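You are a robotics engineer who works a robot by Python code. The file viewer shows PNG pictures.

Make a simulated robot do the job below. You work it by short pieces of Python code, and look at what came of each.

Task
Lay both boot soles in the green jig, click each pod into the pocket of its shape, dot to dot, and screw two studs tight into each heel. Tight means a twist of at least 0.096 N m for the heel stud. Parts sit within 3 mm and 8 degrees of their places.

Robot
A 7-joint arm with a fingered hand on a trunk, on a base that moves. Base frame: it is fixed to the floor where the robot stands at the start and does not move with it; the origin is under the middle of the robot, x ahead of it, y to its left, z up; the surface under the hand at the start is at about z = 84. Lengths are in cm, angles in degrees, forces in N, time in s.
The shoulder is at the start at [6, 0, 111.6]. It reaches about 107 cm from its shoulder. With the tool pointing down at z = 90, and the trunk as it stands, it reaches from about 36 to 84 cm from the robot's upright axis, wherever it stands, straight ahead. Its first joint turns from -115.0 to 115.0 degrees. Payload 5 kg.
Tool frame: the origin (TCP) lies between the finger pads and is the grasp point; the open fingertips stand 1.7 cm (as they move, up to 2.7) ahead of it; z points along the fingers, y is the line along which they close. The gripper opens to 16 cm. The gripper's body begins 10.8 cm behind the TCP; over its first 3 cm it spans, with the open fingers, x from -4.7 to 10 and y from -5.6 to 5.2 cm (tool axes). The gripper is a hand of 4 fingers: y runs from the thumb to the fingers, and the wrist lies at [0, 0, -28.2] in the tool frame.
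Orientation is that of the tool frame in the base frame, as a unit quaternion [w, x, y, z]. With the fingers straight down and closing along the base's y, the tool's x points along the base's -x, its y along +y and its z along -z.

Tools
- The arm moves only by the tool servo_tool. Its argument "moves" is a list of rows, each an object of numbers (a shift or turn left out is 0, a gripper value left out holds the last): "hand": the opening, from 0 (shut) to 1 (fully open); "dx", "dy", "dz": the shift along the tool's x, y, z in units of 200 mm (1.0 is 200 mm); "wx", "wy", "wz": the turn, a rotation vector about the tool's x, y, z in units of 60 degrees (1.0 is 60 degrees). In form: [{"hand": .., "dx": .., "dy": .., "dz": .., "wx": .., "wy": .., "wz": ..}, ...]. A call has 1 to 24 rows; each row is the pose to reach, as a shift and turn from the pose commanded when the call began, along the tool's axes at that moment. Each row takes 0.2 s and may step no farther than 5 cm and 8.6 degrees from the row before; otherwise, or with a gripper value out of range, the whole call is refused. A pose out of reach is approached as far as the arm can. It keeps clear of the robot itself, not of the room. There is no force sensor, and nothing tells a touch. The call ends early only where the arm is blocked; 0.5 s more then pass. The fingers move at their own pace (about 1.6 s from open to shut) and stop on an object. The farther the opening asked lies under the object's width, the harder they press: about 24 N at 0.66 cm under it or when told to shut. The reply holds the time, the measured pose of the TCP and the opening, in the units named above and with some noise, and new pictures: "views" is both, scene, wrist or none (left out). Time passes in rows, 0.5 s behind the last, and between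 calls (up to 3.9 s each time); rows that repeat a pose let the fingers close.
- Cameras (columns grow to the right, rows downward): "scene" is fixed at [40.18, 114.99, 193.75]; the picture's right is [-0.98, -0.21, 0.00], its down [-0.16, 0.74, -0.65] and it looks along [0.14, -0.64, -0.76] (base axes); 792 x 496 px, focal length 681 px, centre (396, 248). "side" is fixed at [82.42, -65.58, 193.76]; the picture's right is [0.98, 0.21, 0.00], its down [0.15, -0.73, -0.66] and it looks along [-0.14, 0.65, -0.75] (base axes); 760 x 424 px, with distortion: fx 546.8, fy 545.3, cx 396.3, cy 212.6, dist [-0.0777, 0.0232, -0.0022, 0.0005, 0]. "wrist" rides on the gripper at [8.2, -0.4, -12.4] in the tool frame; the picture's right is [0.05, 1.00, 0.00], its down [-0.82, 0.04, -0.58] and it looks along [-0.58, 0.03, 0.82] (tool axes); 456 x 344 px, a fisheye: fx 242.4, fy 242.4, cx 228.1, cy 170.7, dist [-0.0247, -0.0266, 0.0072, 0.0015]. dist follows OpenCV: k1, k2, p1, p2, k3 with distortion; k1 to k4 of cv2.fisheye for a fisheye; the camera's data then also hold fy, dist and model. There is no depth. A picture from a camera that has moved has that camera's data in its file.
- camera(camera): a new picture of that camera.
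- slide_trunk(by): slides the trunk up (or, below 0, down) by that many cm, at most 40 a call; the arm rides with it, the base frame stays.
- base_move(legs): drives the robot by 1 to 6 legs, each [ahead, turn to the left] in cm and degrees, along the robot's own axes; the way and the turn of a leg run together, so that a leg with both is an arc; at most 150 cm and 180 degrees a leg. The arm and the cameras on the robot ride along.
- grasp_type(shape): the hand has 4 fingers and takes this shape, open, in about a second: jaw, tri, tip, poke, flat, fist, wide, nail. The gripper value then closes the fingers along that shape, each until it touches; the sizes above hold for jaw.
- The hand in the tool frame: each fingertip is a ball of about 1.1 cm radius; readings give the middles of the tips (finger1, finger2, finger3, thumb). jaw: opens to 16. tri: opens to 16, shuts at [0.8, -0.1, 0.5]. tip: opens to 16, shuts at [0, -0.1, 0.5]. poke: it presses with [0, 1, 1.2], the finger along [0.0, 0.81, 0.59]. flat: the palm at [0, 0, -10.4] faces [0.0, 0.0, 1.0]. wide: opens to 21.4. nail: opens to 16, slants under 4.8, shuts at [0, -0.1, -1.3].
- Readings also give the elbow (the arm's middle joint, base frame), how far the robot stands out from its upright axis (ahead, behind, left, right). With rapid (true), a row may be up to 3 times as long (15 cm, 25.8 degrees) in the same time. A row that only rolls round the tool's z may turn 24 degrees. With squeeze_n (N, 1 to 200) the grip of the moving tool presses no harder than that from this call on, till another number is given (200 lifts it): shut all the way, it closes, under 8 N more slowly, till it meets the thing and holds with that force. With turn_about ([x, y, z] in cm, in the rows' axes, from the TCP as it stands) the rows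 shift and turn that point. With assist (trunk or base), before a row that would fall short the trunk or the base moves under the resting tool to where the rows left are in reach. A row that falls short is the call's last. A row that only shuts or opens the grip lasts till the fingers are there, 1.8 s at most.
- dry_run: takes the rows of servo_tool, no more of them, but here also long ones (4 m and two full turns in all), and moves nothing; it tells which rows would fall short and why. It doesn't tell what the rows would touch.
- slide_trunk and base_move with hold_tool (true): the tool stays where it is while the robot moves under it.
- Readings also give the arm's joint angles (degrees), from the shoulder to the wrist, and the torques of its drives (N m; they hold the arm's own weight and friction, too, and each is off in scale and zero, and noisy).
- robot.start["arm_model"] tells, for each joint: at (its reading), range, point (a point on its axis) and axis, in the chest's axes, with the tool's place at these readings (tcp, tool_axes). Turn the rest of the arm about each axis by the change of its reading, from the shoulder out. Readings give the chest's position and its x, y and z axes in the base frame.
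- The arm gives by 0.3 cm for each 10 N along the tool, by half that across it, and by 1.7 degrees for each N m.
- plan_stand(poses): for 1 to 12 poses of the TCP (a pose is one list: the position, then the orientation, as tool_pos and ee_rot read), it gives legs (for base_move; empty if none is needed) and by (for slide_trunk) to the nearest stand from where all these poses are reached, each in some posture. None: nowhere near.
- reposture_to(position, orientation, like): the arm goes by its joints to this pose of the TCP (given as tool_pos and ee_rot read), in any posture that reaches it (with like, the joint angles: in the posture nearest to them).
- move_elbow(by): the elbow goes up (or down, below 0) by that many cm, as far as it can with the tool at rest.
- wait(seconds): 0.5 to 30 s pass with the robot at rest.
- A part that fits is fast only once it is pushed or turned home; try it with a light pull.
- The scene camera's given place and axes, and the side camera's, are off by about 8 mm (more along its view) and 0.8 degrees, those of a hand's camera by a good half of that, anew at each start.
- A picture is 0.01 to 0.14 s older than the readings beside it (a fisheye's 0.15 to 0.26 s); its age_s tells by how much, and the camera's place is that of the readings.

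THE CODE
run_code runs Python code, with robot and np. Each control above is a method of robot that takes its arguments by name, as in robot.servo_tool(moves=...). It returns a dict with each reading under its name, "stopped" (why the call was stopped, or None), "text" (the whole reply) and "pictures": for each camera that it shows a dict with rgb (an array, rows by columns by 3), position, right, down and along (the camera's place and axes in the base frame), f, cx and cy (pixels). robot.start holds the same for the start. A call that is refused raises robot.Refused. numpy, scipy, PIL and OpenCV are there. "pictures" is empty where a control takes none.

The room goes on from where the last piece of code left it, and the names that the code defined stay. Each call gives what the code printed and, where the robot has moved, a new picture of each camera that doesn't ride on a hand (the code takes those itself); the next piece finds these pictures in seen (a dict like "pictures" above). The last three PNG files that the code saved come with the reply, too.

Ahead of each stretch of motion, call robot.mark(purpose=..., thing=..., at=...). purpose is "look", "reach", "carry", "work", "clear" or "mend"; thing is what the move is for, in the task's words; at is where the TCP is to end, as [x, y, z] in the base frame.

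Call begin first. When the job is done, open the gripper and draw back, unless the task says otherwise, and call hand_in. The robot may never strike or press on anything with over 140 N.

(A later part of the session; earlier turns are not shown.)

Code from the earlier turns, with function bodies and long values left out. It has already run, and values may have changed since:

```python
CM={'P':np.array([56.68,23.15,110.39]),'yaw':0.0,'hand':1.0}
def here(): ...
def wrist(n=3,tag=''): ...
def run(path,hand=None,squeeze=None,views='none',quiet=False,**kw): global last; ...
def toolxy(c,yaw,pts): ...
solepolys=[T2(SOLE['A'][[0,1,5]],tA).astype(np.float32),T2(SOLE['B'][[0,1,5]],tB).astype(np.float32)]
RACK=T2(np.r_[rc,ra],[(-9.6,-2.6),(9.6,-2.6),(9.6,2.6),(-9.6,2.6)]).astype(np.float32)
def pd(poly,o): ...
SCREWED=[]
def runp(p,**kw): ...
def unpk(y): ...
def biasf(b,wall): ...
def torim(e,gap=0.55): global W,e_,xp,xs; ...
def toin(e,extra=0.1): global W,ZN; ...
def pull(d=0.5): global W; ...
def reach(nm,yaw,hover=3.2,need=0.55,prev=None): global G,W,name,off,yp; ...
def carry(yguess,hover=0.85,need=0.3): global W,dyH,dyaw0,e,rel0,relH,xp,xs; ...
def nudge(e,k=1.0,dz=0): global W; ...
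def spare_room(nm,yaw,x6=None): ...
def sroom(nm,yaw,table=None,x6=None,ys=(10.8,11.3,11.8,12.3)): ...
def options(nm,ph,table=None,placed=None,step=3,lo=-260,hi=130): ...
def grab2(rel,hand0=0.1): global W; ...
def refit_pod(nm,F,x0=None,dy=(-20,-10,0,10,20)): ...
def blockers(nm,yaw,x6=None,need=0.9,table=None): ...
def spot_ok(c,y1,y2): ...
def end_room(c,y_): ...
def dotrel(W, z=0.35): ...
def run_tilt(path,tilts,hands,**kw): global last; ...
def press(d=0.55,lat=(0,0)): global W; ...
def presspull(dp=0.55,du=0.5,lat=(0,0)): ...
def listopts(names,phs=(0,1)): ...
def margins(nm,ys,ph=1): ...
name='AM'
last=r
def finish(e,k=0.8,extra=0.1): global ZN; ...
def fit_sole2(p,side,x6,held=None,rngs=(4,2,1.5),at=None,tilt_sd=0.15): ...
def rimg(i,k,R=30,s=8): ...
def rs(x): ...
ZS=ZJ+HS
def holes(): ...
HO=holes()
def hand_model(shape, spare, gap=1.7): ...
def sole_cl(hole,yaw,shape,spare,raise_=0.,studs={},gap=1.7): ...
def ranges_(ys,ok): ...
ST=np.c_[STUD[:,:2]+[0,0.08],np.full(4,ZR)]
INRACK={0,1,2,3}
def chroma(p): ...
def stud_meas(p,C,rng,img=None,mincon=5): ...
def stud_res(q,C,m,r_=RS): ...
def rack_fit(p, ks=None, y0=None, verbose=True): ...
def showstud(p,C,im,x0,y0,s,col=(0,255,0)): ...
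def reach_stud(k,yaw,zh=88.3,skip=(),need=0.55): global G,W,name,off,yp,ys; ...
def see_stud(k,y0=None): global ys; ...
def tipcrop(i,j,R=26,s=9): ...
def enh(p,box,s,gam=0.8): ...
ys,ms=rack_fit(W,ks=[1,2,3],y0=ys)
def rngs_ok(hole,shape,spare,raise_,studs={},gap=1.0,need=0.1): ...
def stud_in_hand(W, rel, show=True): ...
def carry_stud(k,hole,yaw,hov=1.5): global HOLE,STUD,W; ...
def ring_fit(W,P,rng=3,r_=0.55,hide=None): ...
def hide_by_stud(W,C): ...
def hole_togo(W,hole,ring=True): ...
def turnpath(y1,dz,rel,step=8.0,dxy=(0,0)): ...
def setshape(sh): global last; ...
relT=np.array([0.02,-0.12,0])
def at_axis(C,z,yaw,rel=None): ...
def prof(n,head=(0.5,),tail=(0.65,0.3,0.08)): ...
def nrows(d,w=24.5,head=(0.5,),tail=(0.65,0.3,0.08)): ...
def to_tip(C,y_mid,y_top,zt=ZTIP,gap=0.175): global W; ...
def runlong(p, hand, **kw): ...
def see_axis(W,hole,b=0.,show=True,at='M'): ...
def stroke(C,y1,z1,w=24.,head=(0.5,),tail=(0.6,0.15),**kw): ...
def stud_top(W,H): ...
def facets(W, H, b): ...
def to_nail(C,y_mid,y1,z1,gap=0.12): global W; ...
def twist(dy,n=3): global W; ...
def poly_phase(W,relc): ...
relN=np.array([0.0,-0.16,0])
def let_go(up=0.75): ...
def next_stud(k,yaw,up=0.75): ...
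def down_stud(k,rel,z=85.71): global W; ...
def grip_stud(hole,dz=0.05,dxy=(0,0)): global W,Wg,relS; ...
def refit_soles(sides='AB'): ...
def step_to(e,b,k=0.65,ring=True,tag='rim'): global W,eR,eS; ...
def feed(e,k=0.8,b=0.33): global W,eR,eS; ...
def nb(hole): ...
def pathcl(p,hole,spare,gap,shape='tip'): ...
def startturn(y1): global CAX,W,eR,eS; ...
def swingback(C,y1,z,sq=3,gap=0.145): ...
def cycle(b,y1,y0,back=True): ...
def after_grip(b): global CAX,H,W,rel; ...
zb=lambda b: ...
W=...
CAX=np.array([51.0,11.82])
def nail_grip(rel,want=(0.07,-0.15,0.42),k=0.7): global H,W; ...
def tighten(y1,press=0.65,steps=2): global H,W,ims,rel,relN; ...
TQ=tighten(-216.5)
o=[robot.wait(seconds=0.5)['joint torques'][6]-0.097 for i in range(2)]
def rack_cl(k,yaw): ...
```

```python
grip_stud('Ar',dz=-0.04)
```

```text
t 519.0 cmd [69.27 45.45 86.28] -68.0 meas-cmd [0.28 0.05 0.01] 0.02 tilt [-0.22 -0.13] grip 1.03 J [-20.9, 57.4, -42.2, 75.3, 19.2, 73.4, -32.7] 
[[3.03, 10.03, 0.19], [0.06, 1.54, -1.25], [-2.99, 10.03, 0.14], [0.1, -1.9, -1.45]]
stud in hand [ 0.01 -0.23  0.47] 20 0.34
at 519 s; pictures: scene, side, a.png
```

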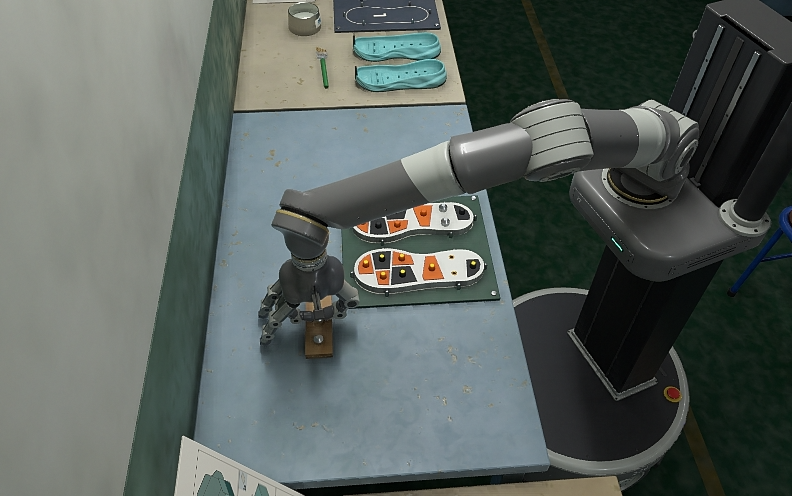

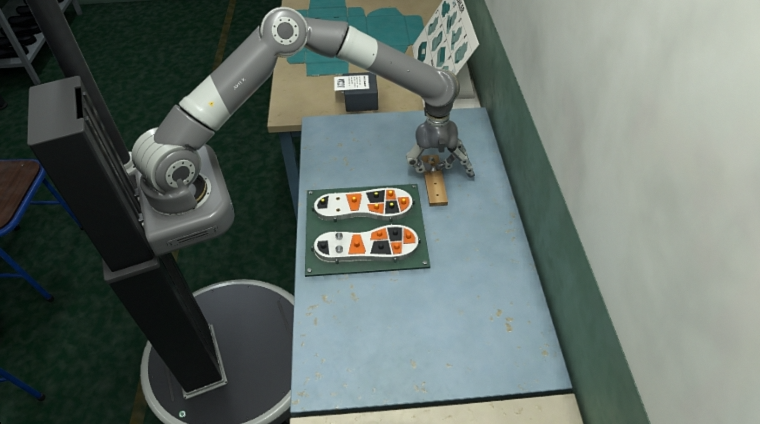

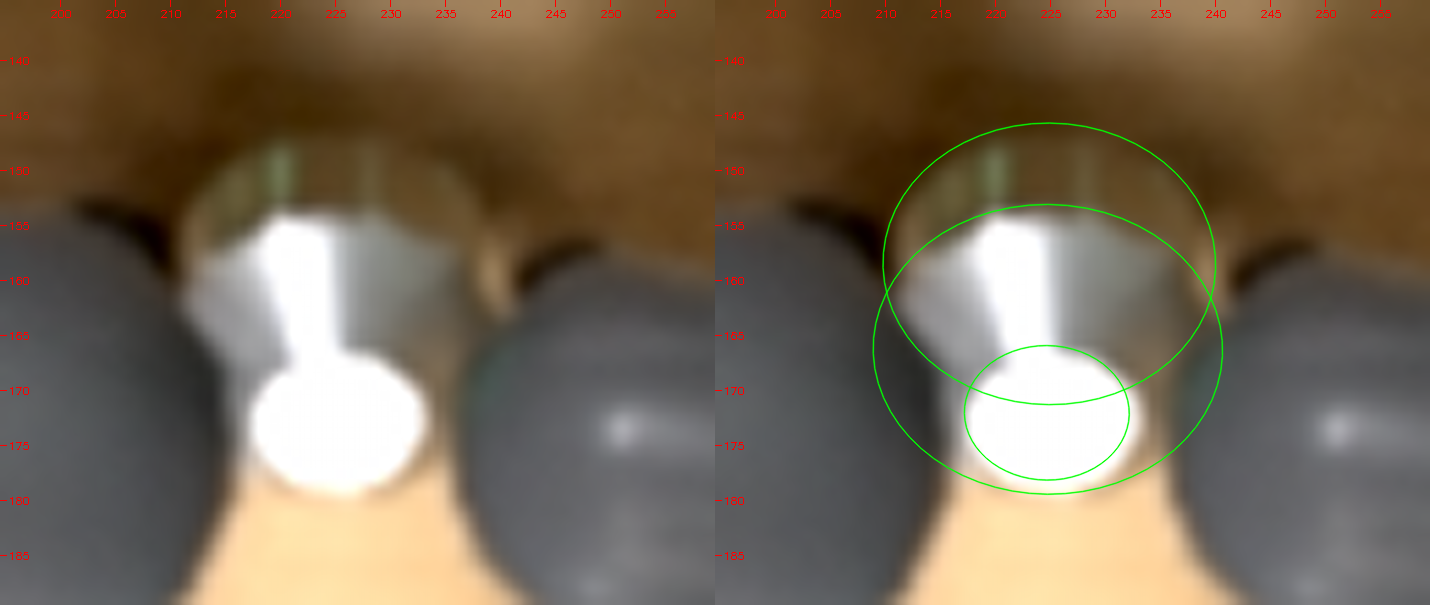

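```python
relS=np.array([0.0,-0.18,0.46])
r=carry_stud(2,'Ar',76.,hov=1.3); eS,eR=hole_togo(W,'Ar')
```

```text
path rows 22 clearance (1.21, 'AH', [47.0, 24.8, 88.2, 76.0])
t 524.2 cmd [47.02 24.81 88.25] 76.0 meas-cmd [0.06 0.01 0.09] -0.22 tilt [ 0.07 -0.09] grip 1.02 J [-2.8, 14.7, -15.8, 134.9, -1.7, 36.1, -158.0] 
sole {'n': 101, 'res': 0.14, 'b': 0.02} [46.64 26.95 84.77  0.18 -0.43 16.79] hole [47.22 24.93 86.57] to go [-0.09 -0.01 -1.37] track [0.06 0.08 0.1 ] J2 -17.49
  ring [47.24 24.97 86.57] 25 0.06 bias 0.04
  by ring: to go [-0.08  0.03 -1.37] tool [-0.    0.08  1.37]
at 524 s; pictures: scene, side, a.png
```

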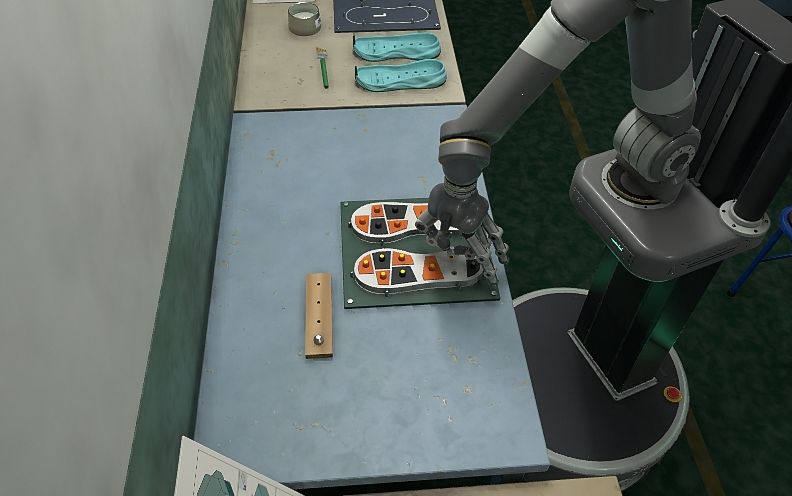

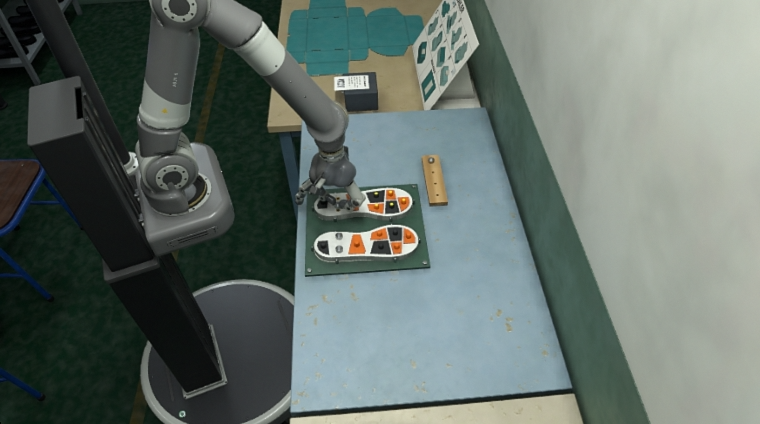

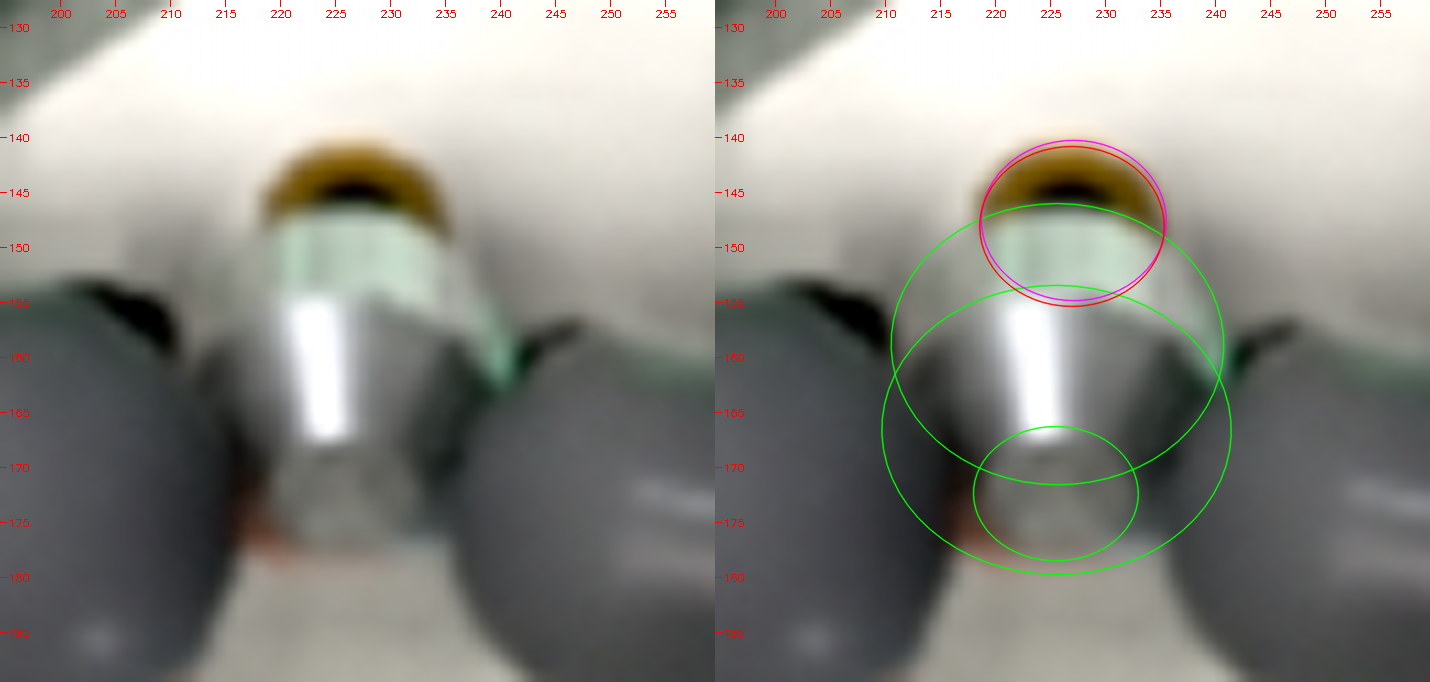

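```python
r=step_to(eR,0.92,k=0.6)
```

```text
t 524.8 cmd [46.97 24.82 87.8 ] 76.0 meas-cmd [ 0.06 -0.15 -0.01] -0.38 tilt [-0.09 -0.07] grip 1.02 J [-2.4, 15.2, -15.5, 135.3, -1.0, 35.1, -158.1] 
sole {'n': 102, 'res': 0.14, 'b': 0.05} [46.49 26.81 84.6   0.26 -0.03 16.67] hole [47.08 24.79 86.39] to go [-0.06 -0.03 -0.99] track [-0.01 -0.06  0.01] J2 -17.82
  ring [47.08 24.79 86.39] 17 0.14 bias 0.1
  by ring: to go [-0.06 -0.03 -0.99] tool [0.05 0.05 0.99]
[1.43, -17.82, 0.31, -6.46, 0.32, 0.17, 0.06]
at 525 s; pictures: scene, side, a.png
```

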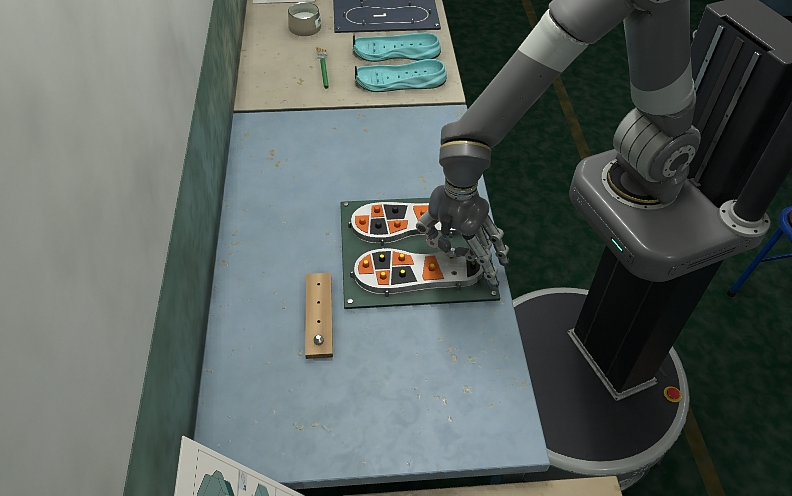

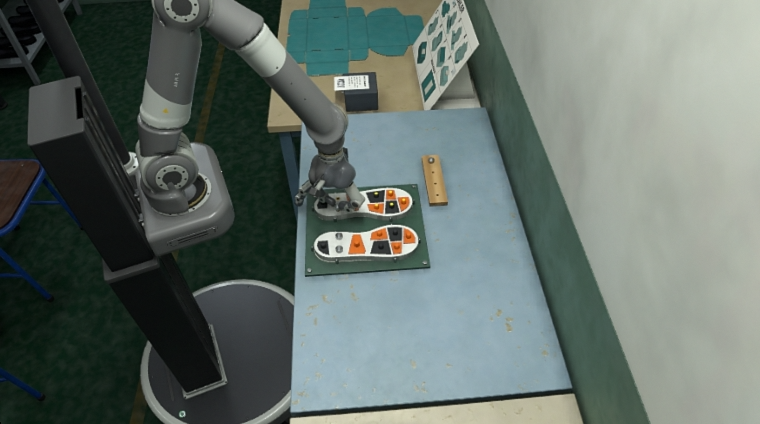

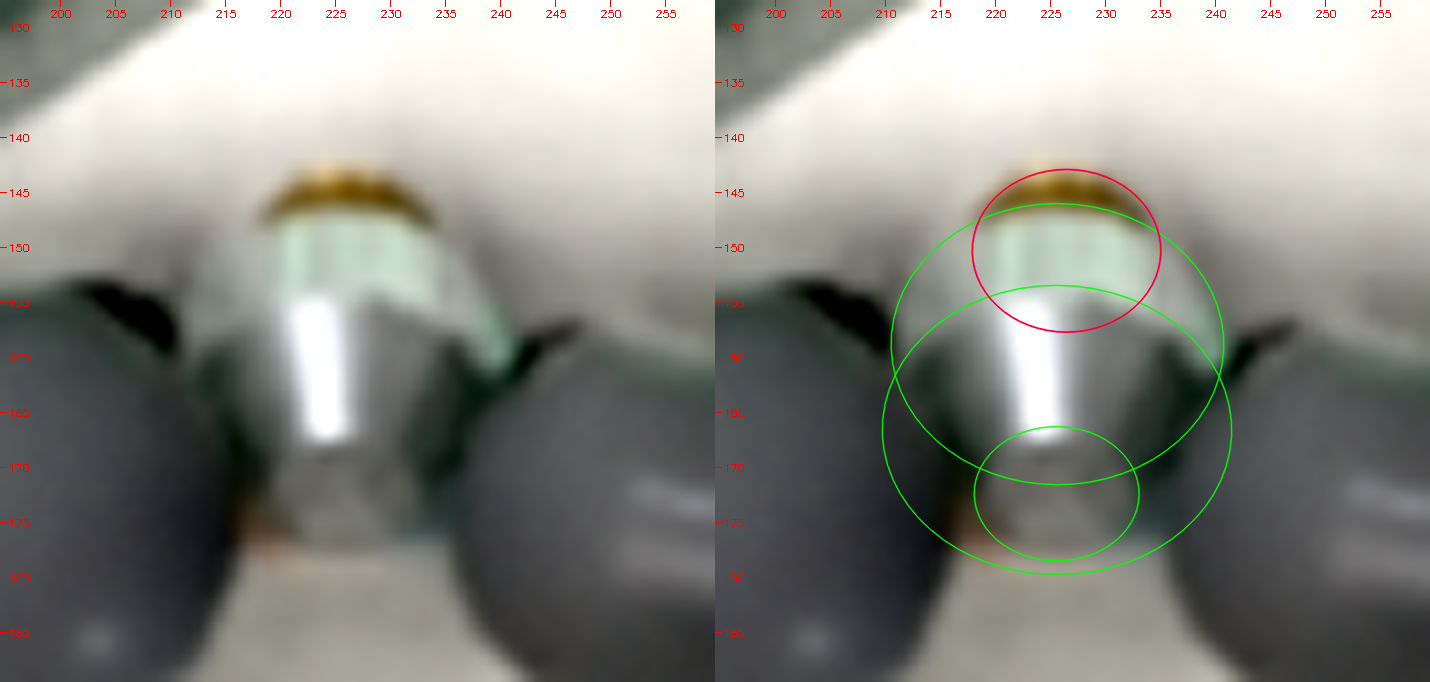

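```python
r=feed(eS,k=0.4,b=0.35)
if 0.3<-eS[2]<0.58 and np.linalg.norm(eS[:2])<0.12: startturn(-3.)
```

```text
t 525.7 cmd [46.95 24.81 87.16] 76.0 meas-cmd [ 0.08 -0.05  0.16] -0.22 tilt [ 0.07 -0.09] grip 1.06 J [-2.2, 16.0, -15.2, 135.2, -0.4, 34.2, -158.1] 
sole {'n': 101, 'res': 0.15, 'b': 0.06} [46.55 26.97 84.7   0.18 -0.07 16.69] hole [47.13 24.95 86.49] to go [-0.03  0.01 -0.4 ] track [0.05 0.05 0.19] J2 -15.25
[2.25, -15.25, -0.38, -4.88, 0.13, 0.07, 0.01] 1.06
clear (0.22, 67)
t 527.8 cmd [47.13 24.95 87.14] -3.0 meas-cmd [0.07 0.2  0.28] -0.21 tilt [-0.11  0.12] grip 1.06 J [-20.3, 18.9, -34.8, 134.7, 11.8, 36.5, -91.4] 
sole {'n': 296, 'res': 0.18, 'b': -0.01} [46.65 26.9  84.73  0.08 -0.2  15.16] hole [47.17 24.87 86.53] to go [ 0.    0.01 -0.34] track [0.02 0.15 0.21] J2 -15.78
[47.12 24.81] [47.14 24.85] [0.04, -15.78, -1.48, -7.29, 0.48, -0.27, 0.1] 1.06
at 528 s; pictures: scene, side, a.png
```

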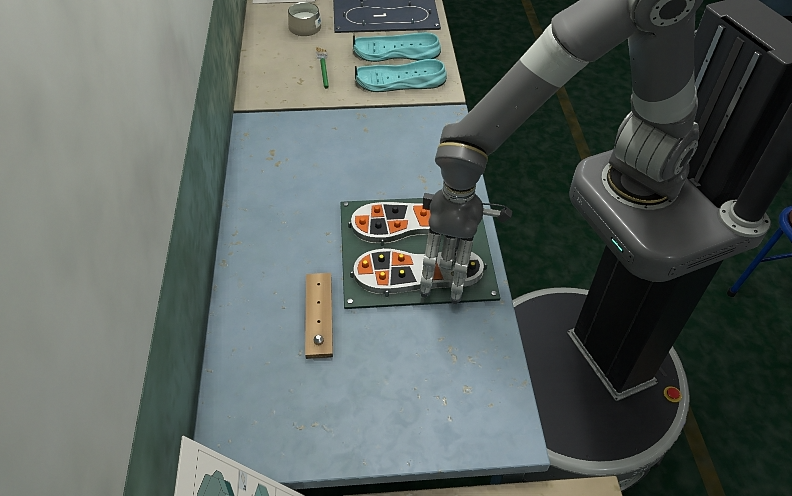

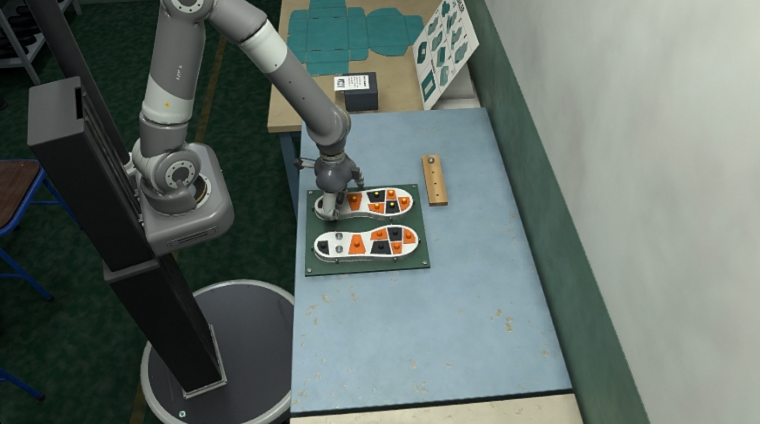

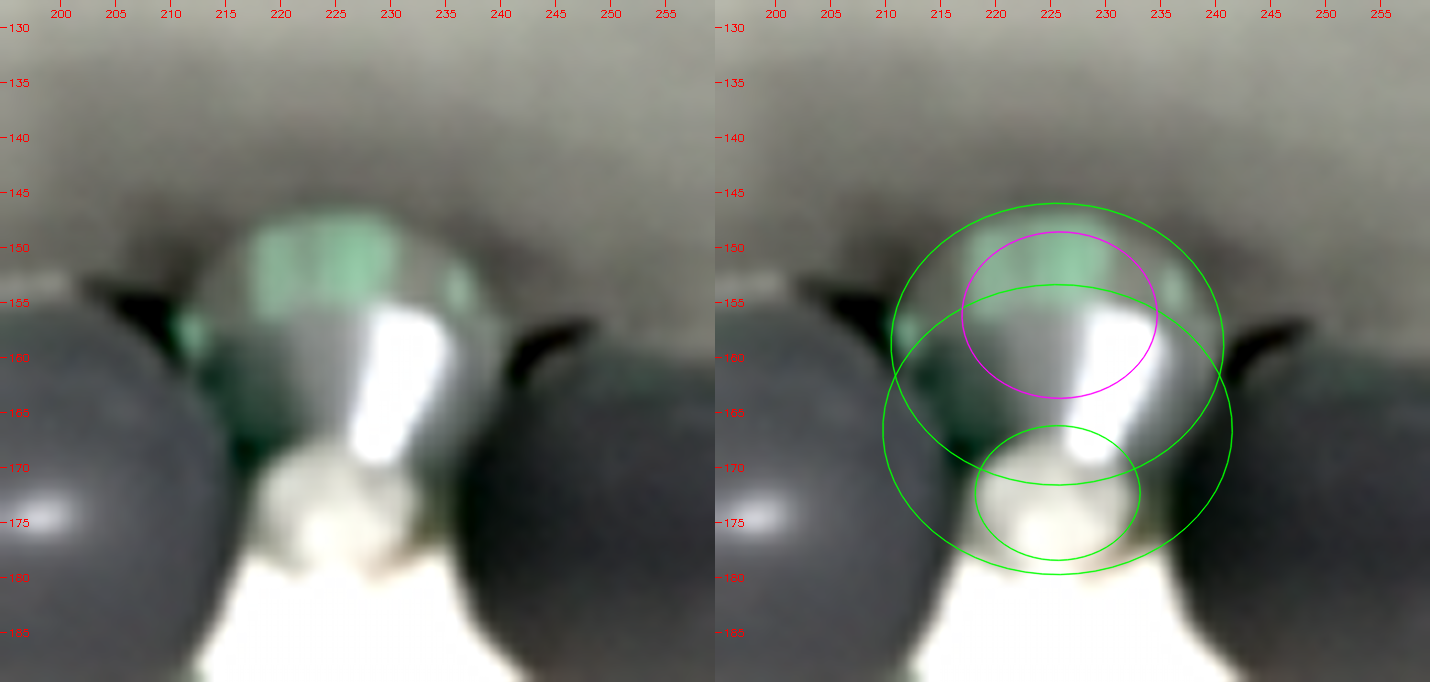

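```python
r=to_tip(CAX,35.,77.,zt=88.53,gap=0.16); rel,H=see_axis(W,'Ar',0.45); print(stud_top(W,H))
```

```text
t 531.0 cmd [47.08 24.94 91.5 ] 35.0 meas-cmd [-0.17  0.07  0.17] 0.02 tilt [-0.22 -0.07] grip 15.9 J [-16.8, 10.9, -30.1, 134.0, -2.0, 42.9, -120.3] 
t 533.9 cmd [47.02 24.88 88.53] 77.0 meas-cmd [ 0.03 -0.18  0.  ] -0.4 tilt [ 0.23 -0.11] grip 2.81 J [-10.1, 14.9, -23.4, 135.0, 1.4, 36.7, -161.9] 
sole {'n': 99, 'res': 0.12, 'b': 0.08} [46.73 27.05 84.77  0.11 -0.04 16.4 ] hole in tool [-0.08 -0.14  1.97] track [ 0.11 -0.03 -0.01] torq [0.81, -17.16, -0.81, -7.07, 0.3, 0.24, 0.13] tips [[3.11, 12.29, -1.29], [-0.01, 1.88, 0.47], [-3.06, 12.32, -1.35], [0.01, -2.76, 0.37]]
[ 0.44 -0.01  3.65]
at 534 s; pictures: scene, side, a.png
```

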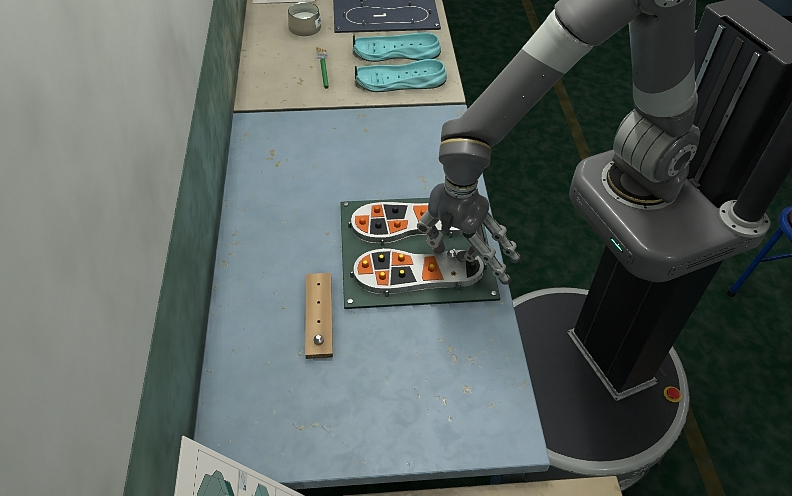

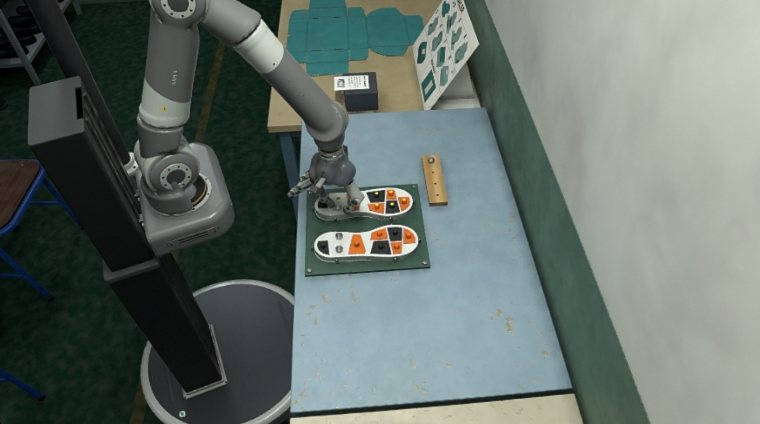

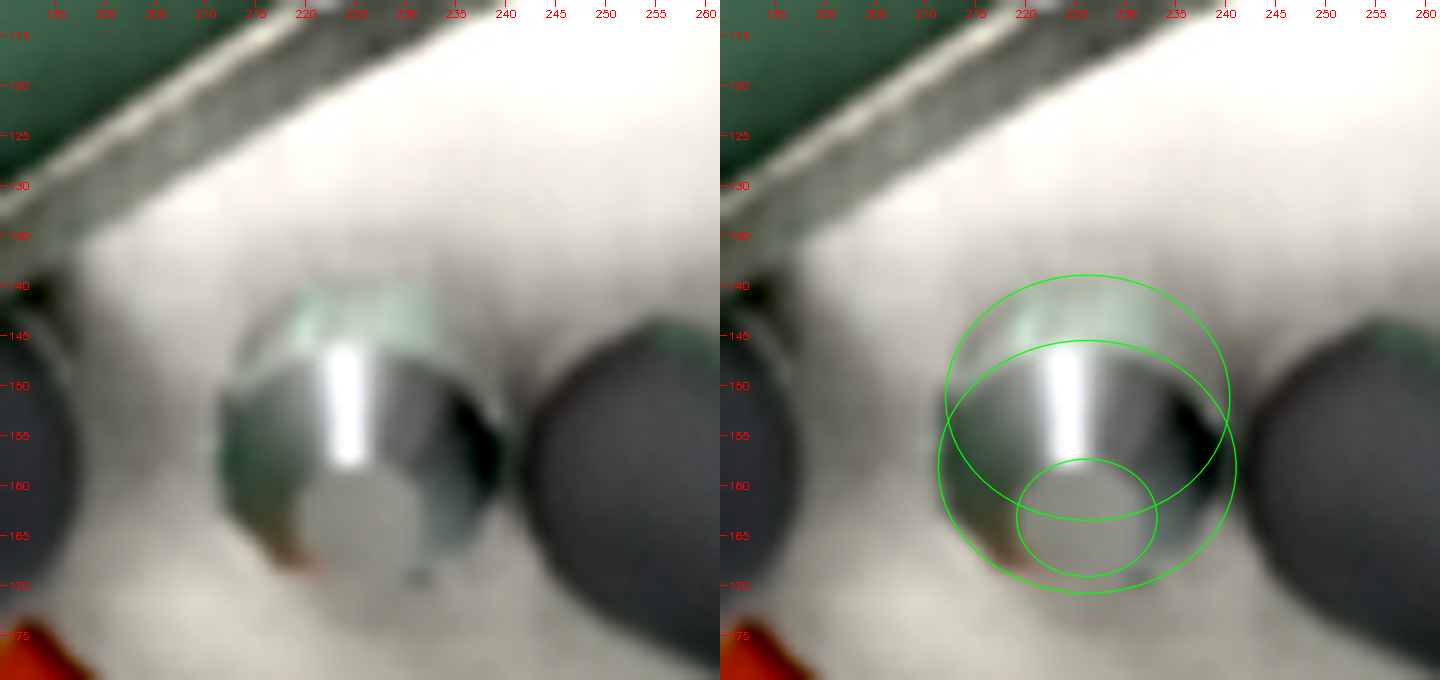

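```python
robot.mark(purpose='work',thing='heel stud',at=list(CM['P']))
CAX=CAX+[0.02,0.05]; t=at_axis(CAX,88.53,77.); r=run([t]*3,hand=[0.13,0,0],squeeze=3); o=after_grip(0.45)
zb=lambda b:88.42+0.25*max(b,0)
for b in (0.45,0.38,0.30):
    o=cycle(b,-223.,76.)
    if o[0]>b+0.02 or abs(rel[0])>0.25: break
```

```text
t 535.5 cmd [47.04 24.93 88.53] 77.0 meas-cmd [-0.01 -0.23  0.02] -0.4 tilt [ 0.23 -0.11] grip 1.39 J [-10.1, 14.8, -23.4, 135.0, 1.3, 36.7, -161.9] 
sole {'n': 93, 'res': 0.13, 'b': 0.04} [46.73 27.06 84.77  0.06  0.1  16.65] hole in tool [-0.09 -0.15  1.98] track [ 0.09 -0.08  0.02] torq [1.34, -17.31, -1.03, -7.22, 0.22, 0.1, 0.17] tips [[3.07, 11.54, -0.71], [0.02, 1.53, 0.75], [-3.06, 11.27, -0.49], [0.0, -2.14, 0.36]]
HEIGHT [ 0.4  -0.01  4.14] axis [47.25 24.95] [47.18 24.9 ]
  end of stroke 539.0 0.14 1.57 [[3.06, 11.04, -0.4], [-0.02, 1.55, 0.42], [-3.02, 11.69, -0.77], [-0.1, -2.0, 0.3]] [0.08 0.   0.05]
sole {'n': 102, 'res': 0.15, 'b': 0.05} [46.5  26.84 84.76  0.09  0.02 16.33] hole in tool [ 0.12 -0.03  2.07] track [0.11 0.03 0.07] torq [1.04, -17.54, -0.6, -7.06, 0.21, -0.05, 0.11] tips [[2.9, 11.72, -0.77], [-0.02, 1.64, 0.61], [-2.99, 11.34, -0.5], [-0.02, -1.92, 0.4]]
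HEIGHT [ 0.34 -0.    4.09] axis [47.12 24.84] [47.16 24.88]
  end of stroke 547.4 0.24 1.33 [[3.05, 11.05, -0.43], [0.01, 1.56, 0.58], [-3.06, 11.77, -0.73], [-0.02, -1.92, 0.4]] [0.06 0.05 0.14]
sole {'n': 95, 'res': 0.14, 'b': 0.03} [46.61 26.92 84.79  0.12  0.05 16.67] hole in tool [ 0.08 -0.09  1.92] track [ 0.12  0.02 -0.01] torq [0.87, -16.7, -0.12, -6.44, 0.15, 0.47, 0.07] tips [[2.96, 11.44, -0.46], [-0.03, 1.71, 0.62], [-3.06, 11.77, -0.73], [0.01, -2.04, 0.38]]
HEIGHT [ 0.26 -0.    4.42] axis [47.17 24.84] [47.16 24.87]
  end of stroke 555.9 0.18 1.2 [[3.02, 11.69, -0.78], [0.04, 1.61, 0.6], [-2.97, 11.49, -0.59], [0.07, -1.78, 0.46]] [ 0.02 -0.04  0.35]
sole {'n': 98, 'res': 0.14, 'b': 0.03} [46.58 26.98 84.71  0.04  0.07 16.58] hole in tool [-0.06 -0.15  1.95] track [-0.01 -0.06 -0.03] torq [0.49, -16.27, -0.51, -6.53, 0.18, 0.23, 0.12] tips [[2.96, 11.19, -0.44], [0.04, 1.61, 0.6], [-3.01, 11.63, -0.79], [-0.04, -1.96, 0.39]]
HEIGHT [ 0.18 -0.01  4.27] axis [47.21 24.91] [47.18 24.88]
at 561 s; pictures: scene, side, a.png
```

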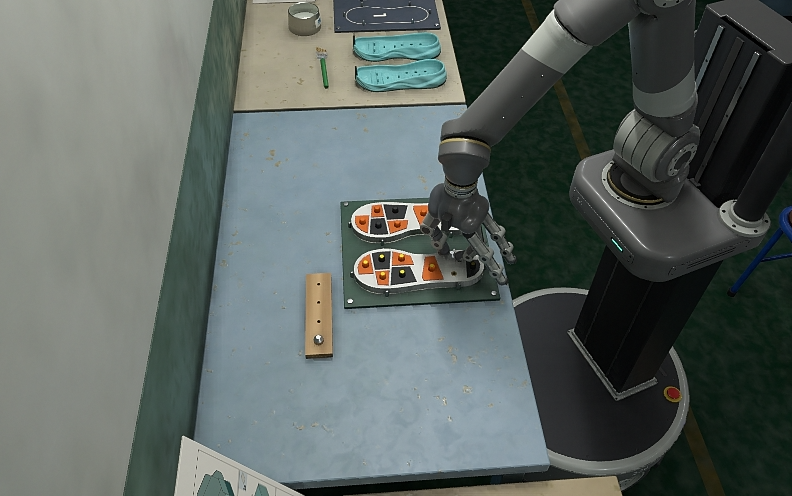

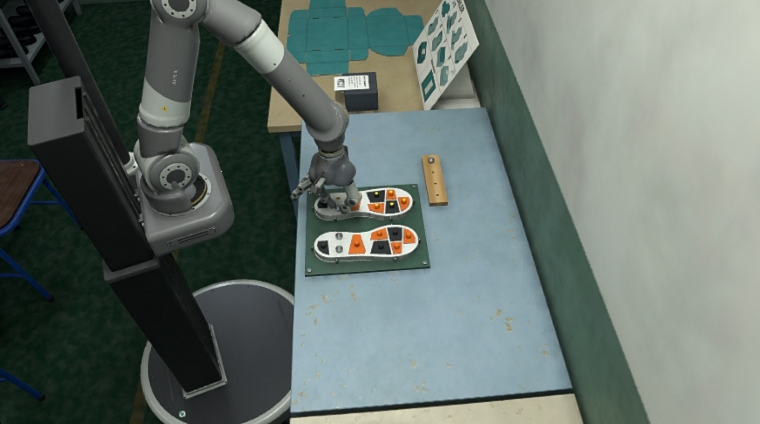

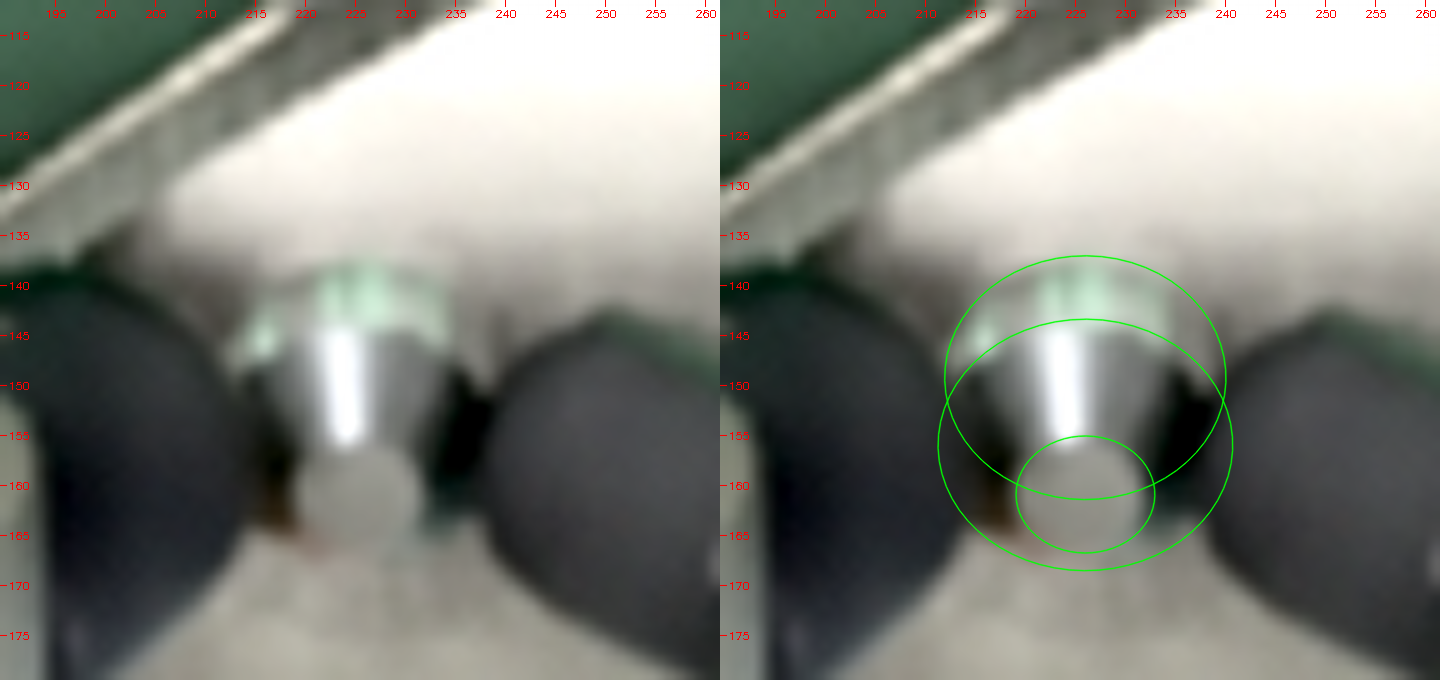

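```python
for b in (0.21,0.13):
    o=cycle(b,-223.,76.)
    if o[0]>b+0.02 or abs(rel[0])>0.25: break
```

```text
end of stroke 564.7 0.09 1.22 [[3.02, 11.08, -0.42], [0.04, 1.61, 0.6], [-2.98, 11.14, -0.36], [-0.01, -1.76, 0.43]] [ 0.17 -0.06  0.12]
sole {'n': 100, 'res': 0.14, 'b': 0.05} [46.43 27.12 84.87  0.07  0.04 16.47] hole in tool [ 0.15 -0.05  1.98] track [0.03 0.14 0.1 ] torq [1.72, -17.03, -0.41, -7.12, 0.17, -0.01, 0.03] tips [[3.01, 11.26, -0.47], [0.0, 1.72, 0.72], [-3.01, 11.35, -0.6], [0.0, -1.99, 0.38]]
HEIGHT [ 0.16 -0.01  3.93] axis [47.1  24.84] [47.16 24.87]
  end of stroke 573.1 0.12 1.15 [[2.97, 11.18, -0.48], [-0.02, 1.4, 0.65], [-2.94, 10.9, -0.35], [-0.07, -1.65, 0.3]] [ 0.06 -0.06  0.21]
sole {'n': 104, 'res': 0.12, 'b': 0.06} [46.55 26.99 84.68  0.07  0.04 16.41] hole in tool [0.08 0.04 1.91] track [ 0.12  0.01 -0.02] torq [0.72, -15.93, -0.4, -6.0, 0.22, 0.14, 0.04] tips [[3.04, 12.09, -1.1], [0.02, 1.75, 0.75], [-3.03, 12.04, -1.05], [-0.03, -1.79, 0.44]]
HEIGHT [0.06 0.01 4.09] axis [47.04 24.86] [47.12 24.87]
at 578 s; pictures: scene, side, a.png
```

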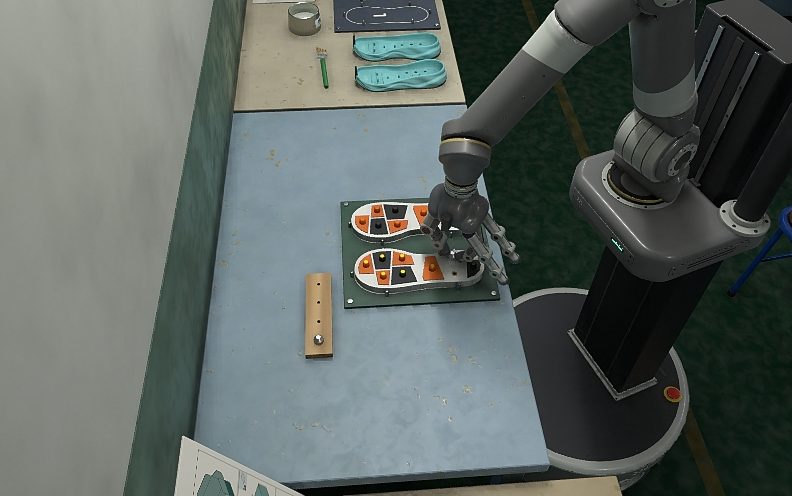

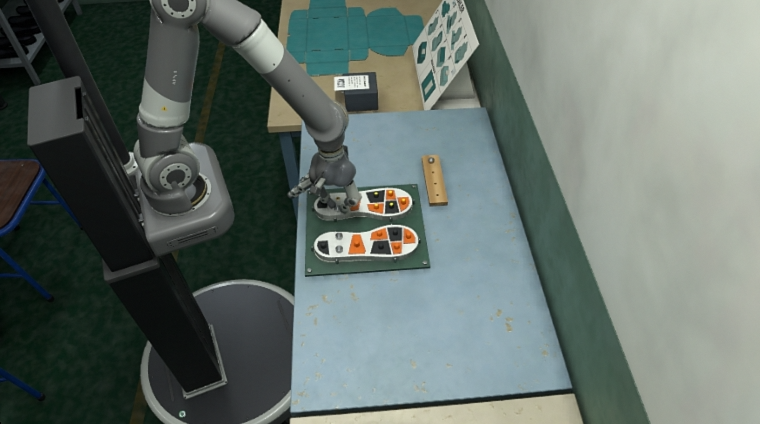

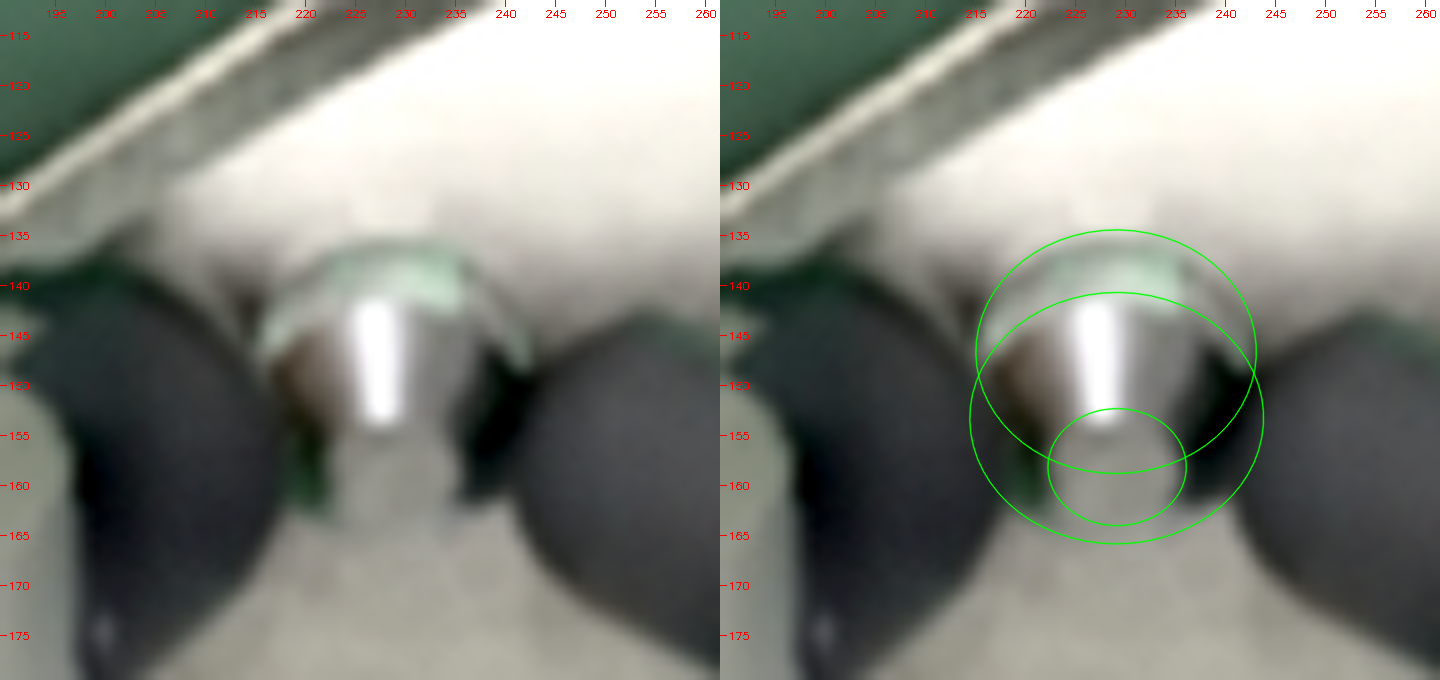

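```python
def to_nail(C,y_mid,y1,z1,gap=0.115):
    global W
    robot.mark(purpose='reach',thing='heel stud',at=[C[0],C[1],z1])
    h=here(); y0=h[3]
    rows=[h,at_axis(C,h[2]+1.2,y0+(y_mid-y0)*0.08),at_axis(C,90.7,y0+(y_mid-y0)*0.42),at_axis(C,91.2,y0+(y_mid-y0)*0.76),at_axis(C,91.3,y_mid)]
    runp(np.array(rows),hand=0.15,quiet=True)
    setshape('nail')
    n=max(10,nrows(y1-y_mid,24.5,(0.5,),(0.6,0.2))); f=np.r_[prof(n,(0.5,),(0.6,0.2)),1,1,1]
    zz=np.r_[np.linspace(91.3,90.9,n-4),90.7,90.3,89.4,88.4,z1+0.6,z1+0.15,z1]
    p=np.array([at_axis(C,z,y_mid+(y1-y_mid)*a,relN) for z,a in zip(zz,f)])
    r=runp(p,hand=gap); W=wrist(4,'nail'+name); return r
robot.mark(purpose='work',thing='heel stud',at=[CAX[0],CAX[1],88.5])
h=here(); n=nrows(-223.-h[3],24.,(0.5,),(0.6,0.15)); f=prof(n,(0.5,),(0.6,0.15))
r=runp(np.array([at_axis(CAX,88.47,h[3]+(-223.-h[3])*a) for a in f])); print(r['joint torques'],r['fingertips'])
W=wrist(4,'stroke'+name); rel,H=see_axis(W,'Ar',0.0); print(stud_top(W,H))
relN=np.array([0.05,-0.15,0]); r=to_nail(CAX+[0.02,0],-160.,50.,86.95); rel,H=see_axis(W,'Ar',0.0); print(stud_top(W,H))
```

```text
t 581.7 cmd [47.02 24.79 88.47] -223.0 meas-cmd [0.24 0.13 0.25] -0.43 tilt [ 0.11 -0.04] grip 1.11 J [-57.4, 60.6, -86.8, 134.7, 47.4, 79.9, 74.3] 
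[1.31, -16.67, -10.69, -4.42, 0.03, -0.1, 0.08] [[3.01, 11.07, -0.4], [-0.01, 1.5, 0.45], [-2.96, 11.65, -0.88], [0.04, -1.54, 0.39]]
sole {'n': 374, 'res': 0.14, 'b': 0.06} [46.66 27.   84.73  0.08  0.43 15.88] hole in tool [ 0.01 -0.04  2.16] track [0.18 0.11 0.23] torq [1.31, -16.67, -10.69, -4.42, 0.03, -0.1, 0.08] tips [[3.01, 11.07, -0.4], [-0.01, 1.5, 0.45], [-2.96, 11.65, -0.88], [0.04, -1.54, 0.39]]
[0.01 0.01 6.16]
t 585.0 cmd [47.16 24.75 91.3 ] -160.0 meas-cmd [ 0.15  0.02 -0.06] -0.08 tilt [0.21 0.15] grip 15.89 J [-57.7, 41.2, -82.6, 134.0, 36.4, 63.5, 28.1] 
t 588.3 cmd [47.06 25.   86.95] 50.0 meas-cmd [0.19 0.01 0.2 ] -0.1 tilt [-0.16 -0.2 ] grip 1.95 J [-16.1, 18.3, -30.1, 134.8, 8.6, 35.6, -141.1] 
sole {'n': 323, 'res': 0.13, 'b': 0.02} [46.73 26.91 84.77  0.06 -0.01 16.35] hole in tool [ 0.04 -0.13  0.6 ] track [ 0.15 -0.    0.2 ] torq [0.85, -17.99, -1.68, -6.75, 0.32, 0.15, 0.07] tips [[3.01, 12.09, -1.06], [0.04, 1.8, -1.2], [-2.96, 12.18, -1.15], [-0.04, -2.45, -1.58]]
[ 0.12 -0.02  5.63]
at 588 s; pictures: scene, side, a.png
```

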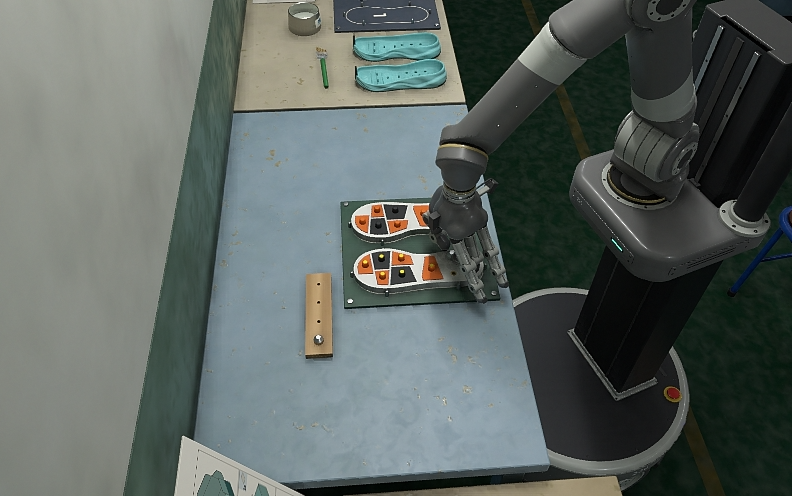

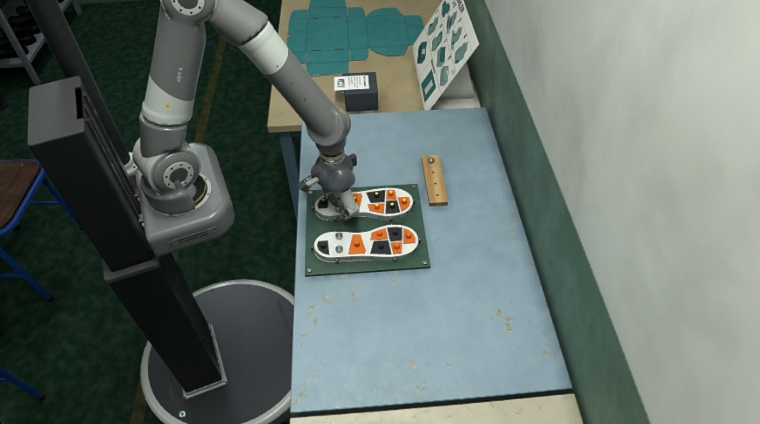

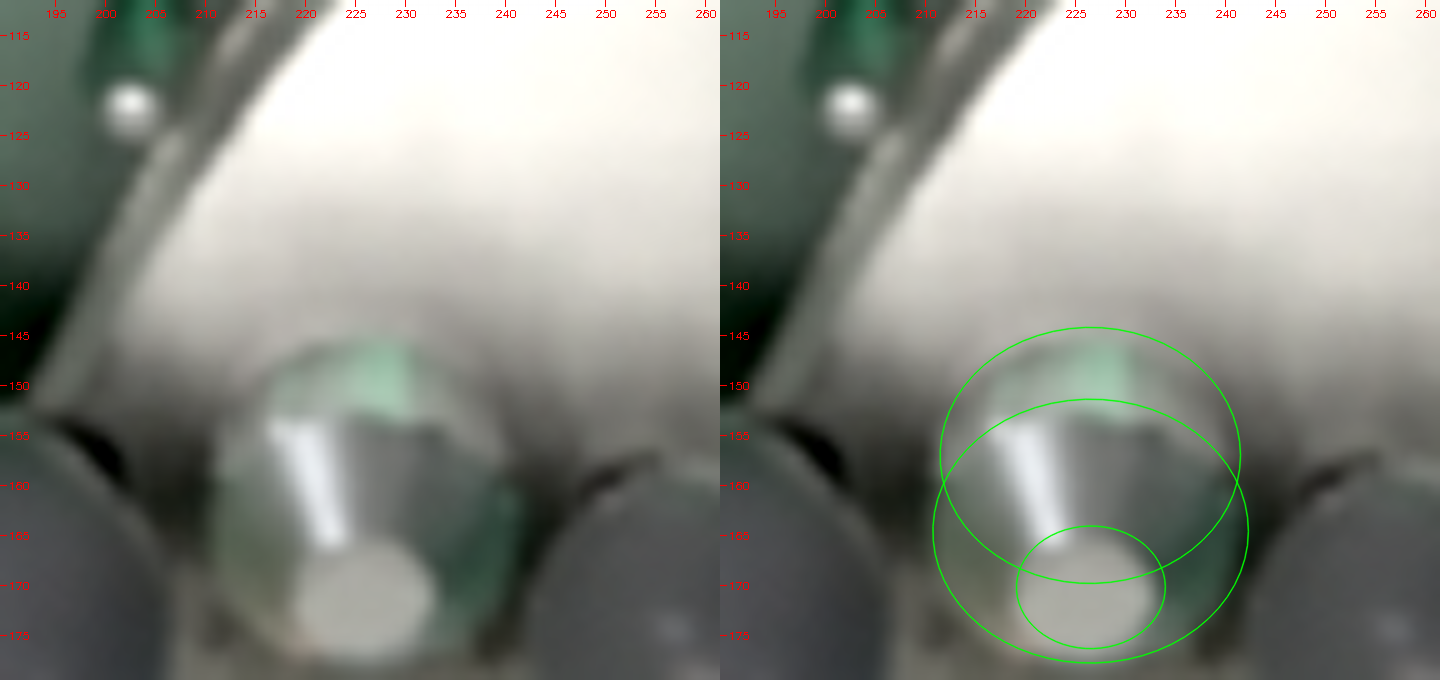

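```python
import inspect
print(here(), rel, CAX, HO, SCREWED, INRACK, relN, relT)
```

```text
[47.06 25.   86.95 50.  ] [ 0.04 -0.13  0.6 ] [47.12 24.87] {'Al': array([45.99, 28.77, 86.49]), 'Ar': array([47.19, 24.76, 86.49]), 'Bl': array([49.85, 15.82, 86.49]), 'Br': array([50.99, 11.8 , 86.49])} [array([49.9 , 15.85]), array([50.99, 11.8 ])] {3} [ 0.05 -0.15  0.  ] [ 0.02 -0.12  0.  ]
at 588 s; pictures: none, as the robot has not moved
```

```python
rel=nail_grip(rel); print(last['grip_width'], here())
```

```text
t 591.5 cmd [47.06 25.03 86.82] 50.0 meas-cmd [0.11 0.   0.23] -0.2 tilt [-0.06 -0.15] grip 0.77 J [-16.0, 18.4, -30.0, 134.8, 8.8, 35.4, -141.1] 
sole {'n': 296, 'res': 0.14, 'b': 0.04} [46.71 26.87 84.74  0.06 -0.05 16.4 ] hole in tool [ 0.04 -0.14  0.49] track [ 0.13 -0.02  0.23] torq [0.6, -16.68, -1.64, -6.05, 0.21, 0.15, 0.08] tips [[2.96, 9.52, 0.44], [-0.02, 1.5, -1.15], [-2.94, 10.23, 0.27], [0.04, -1.83, -1.31]]
0.77 [47.06 25.03 86.82 50.  ]
at 592 s; pictures: scene, side, a.png
```

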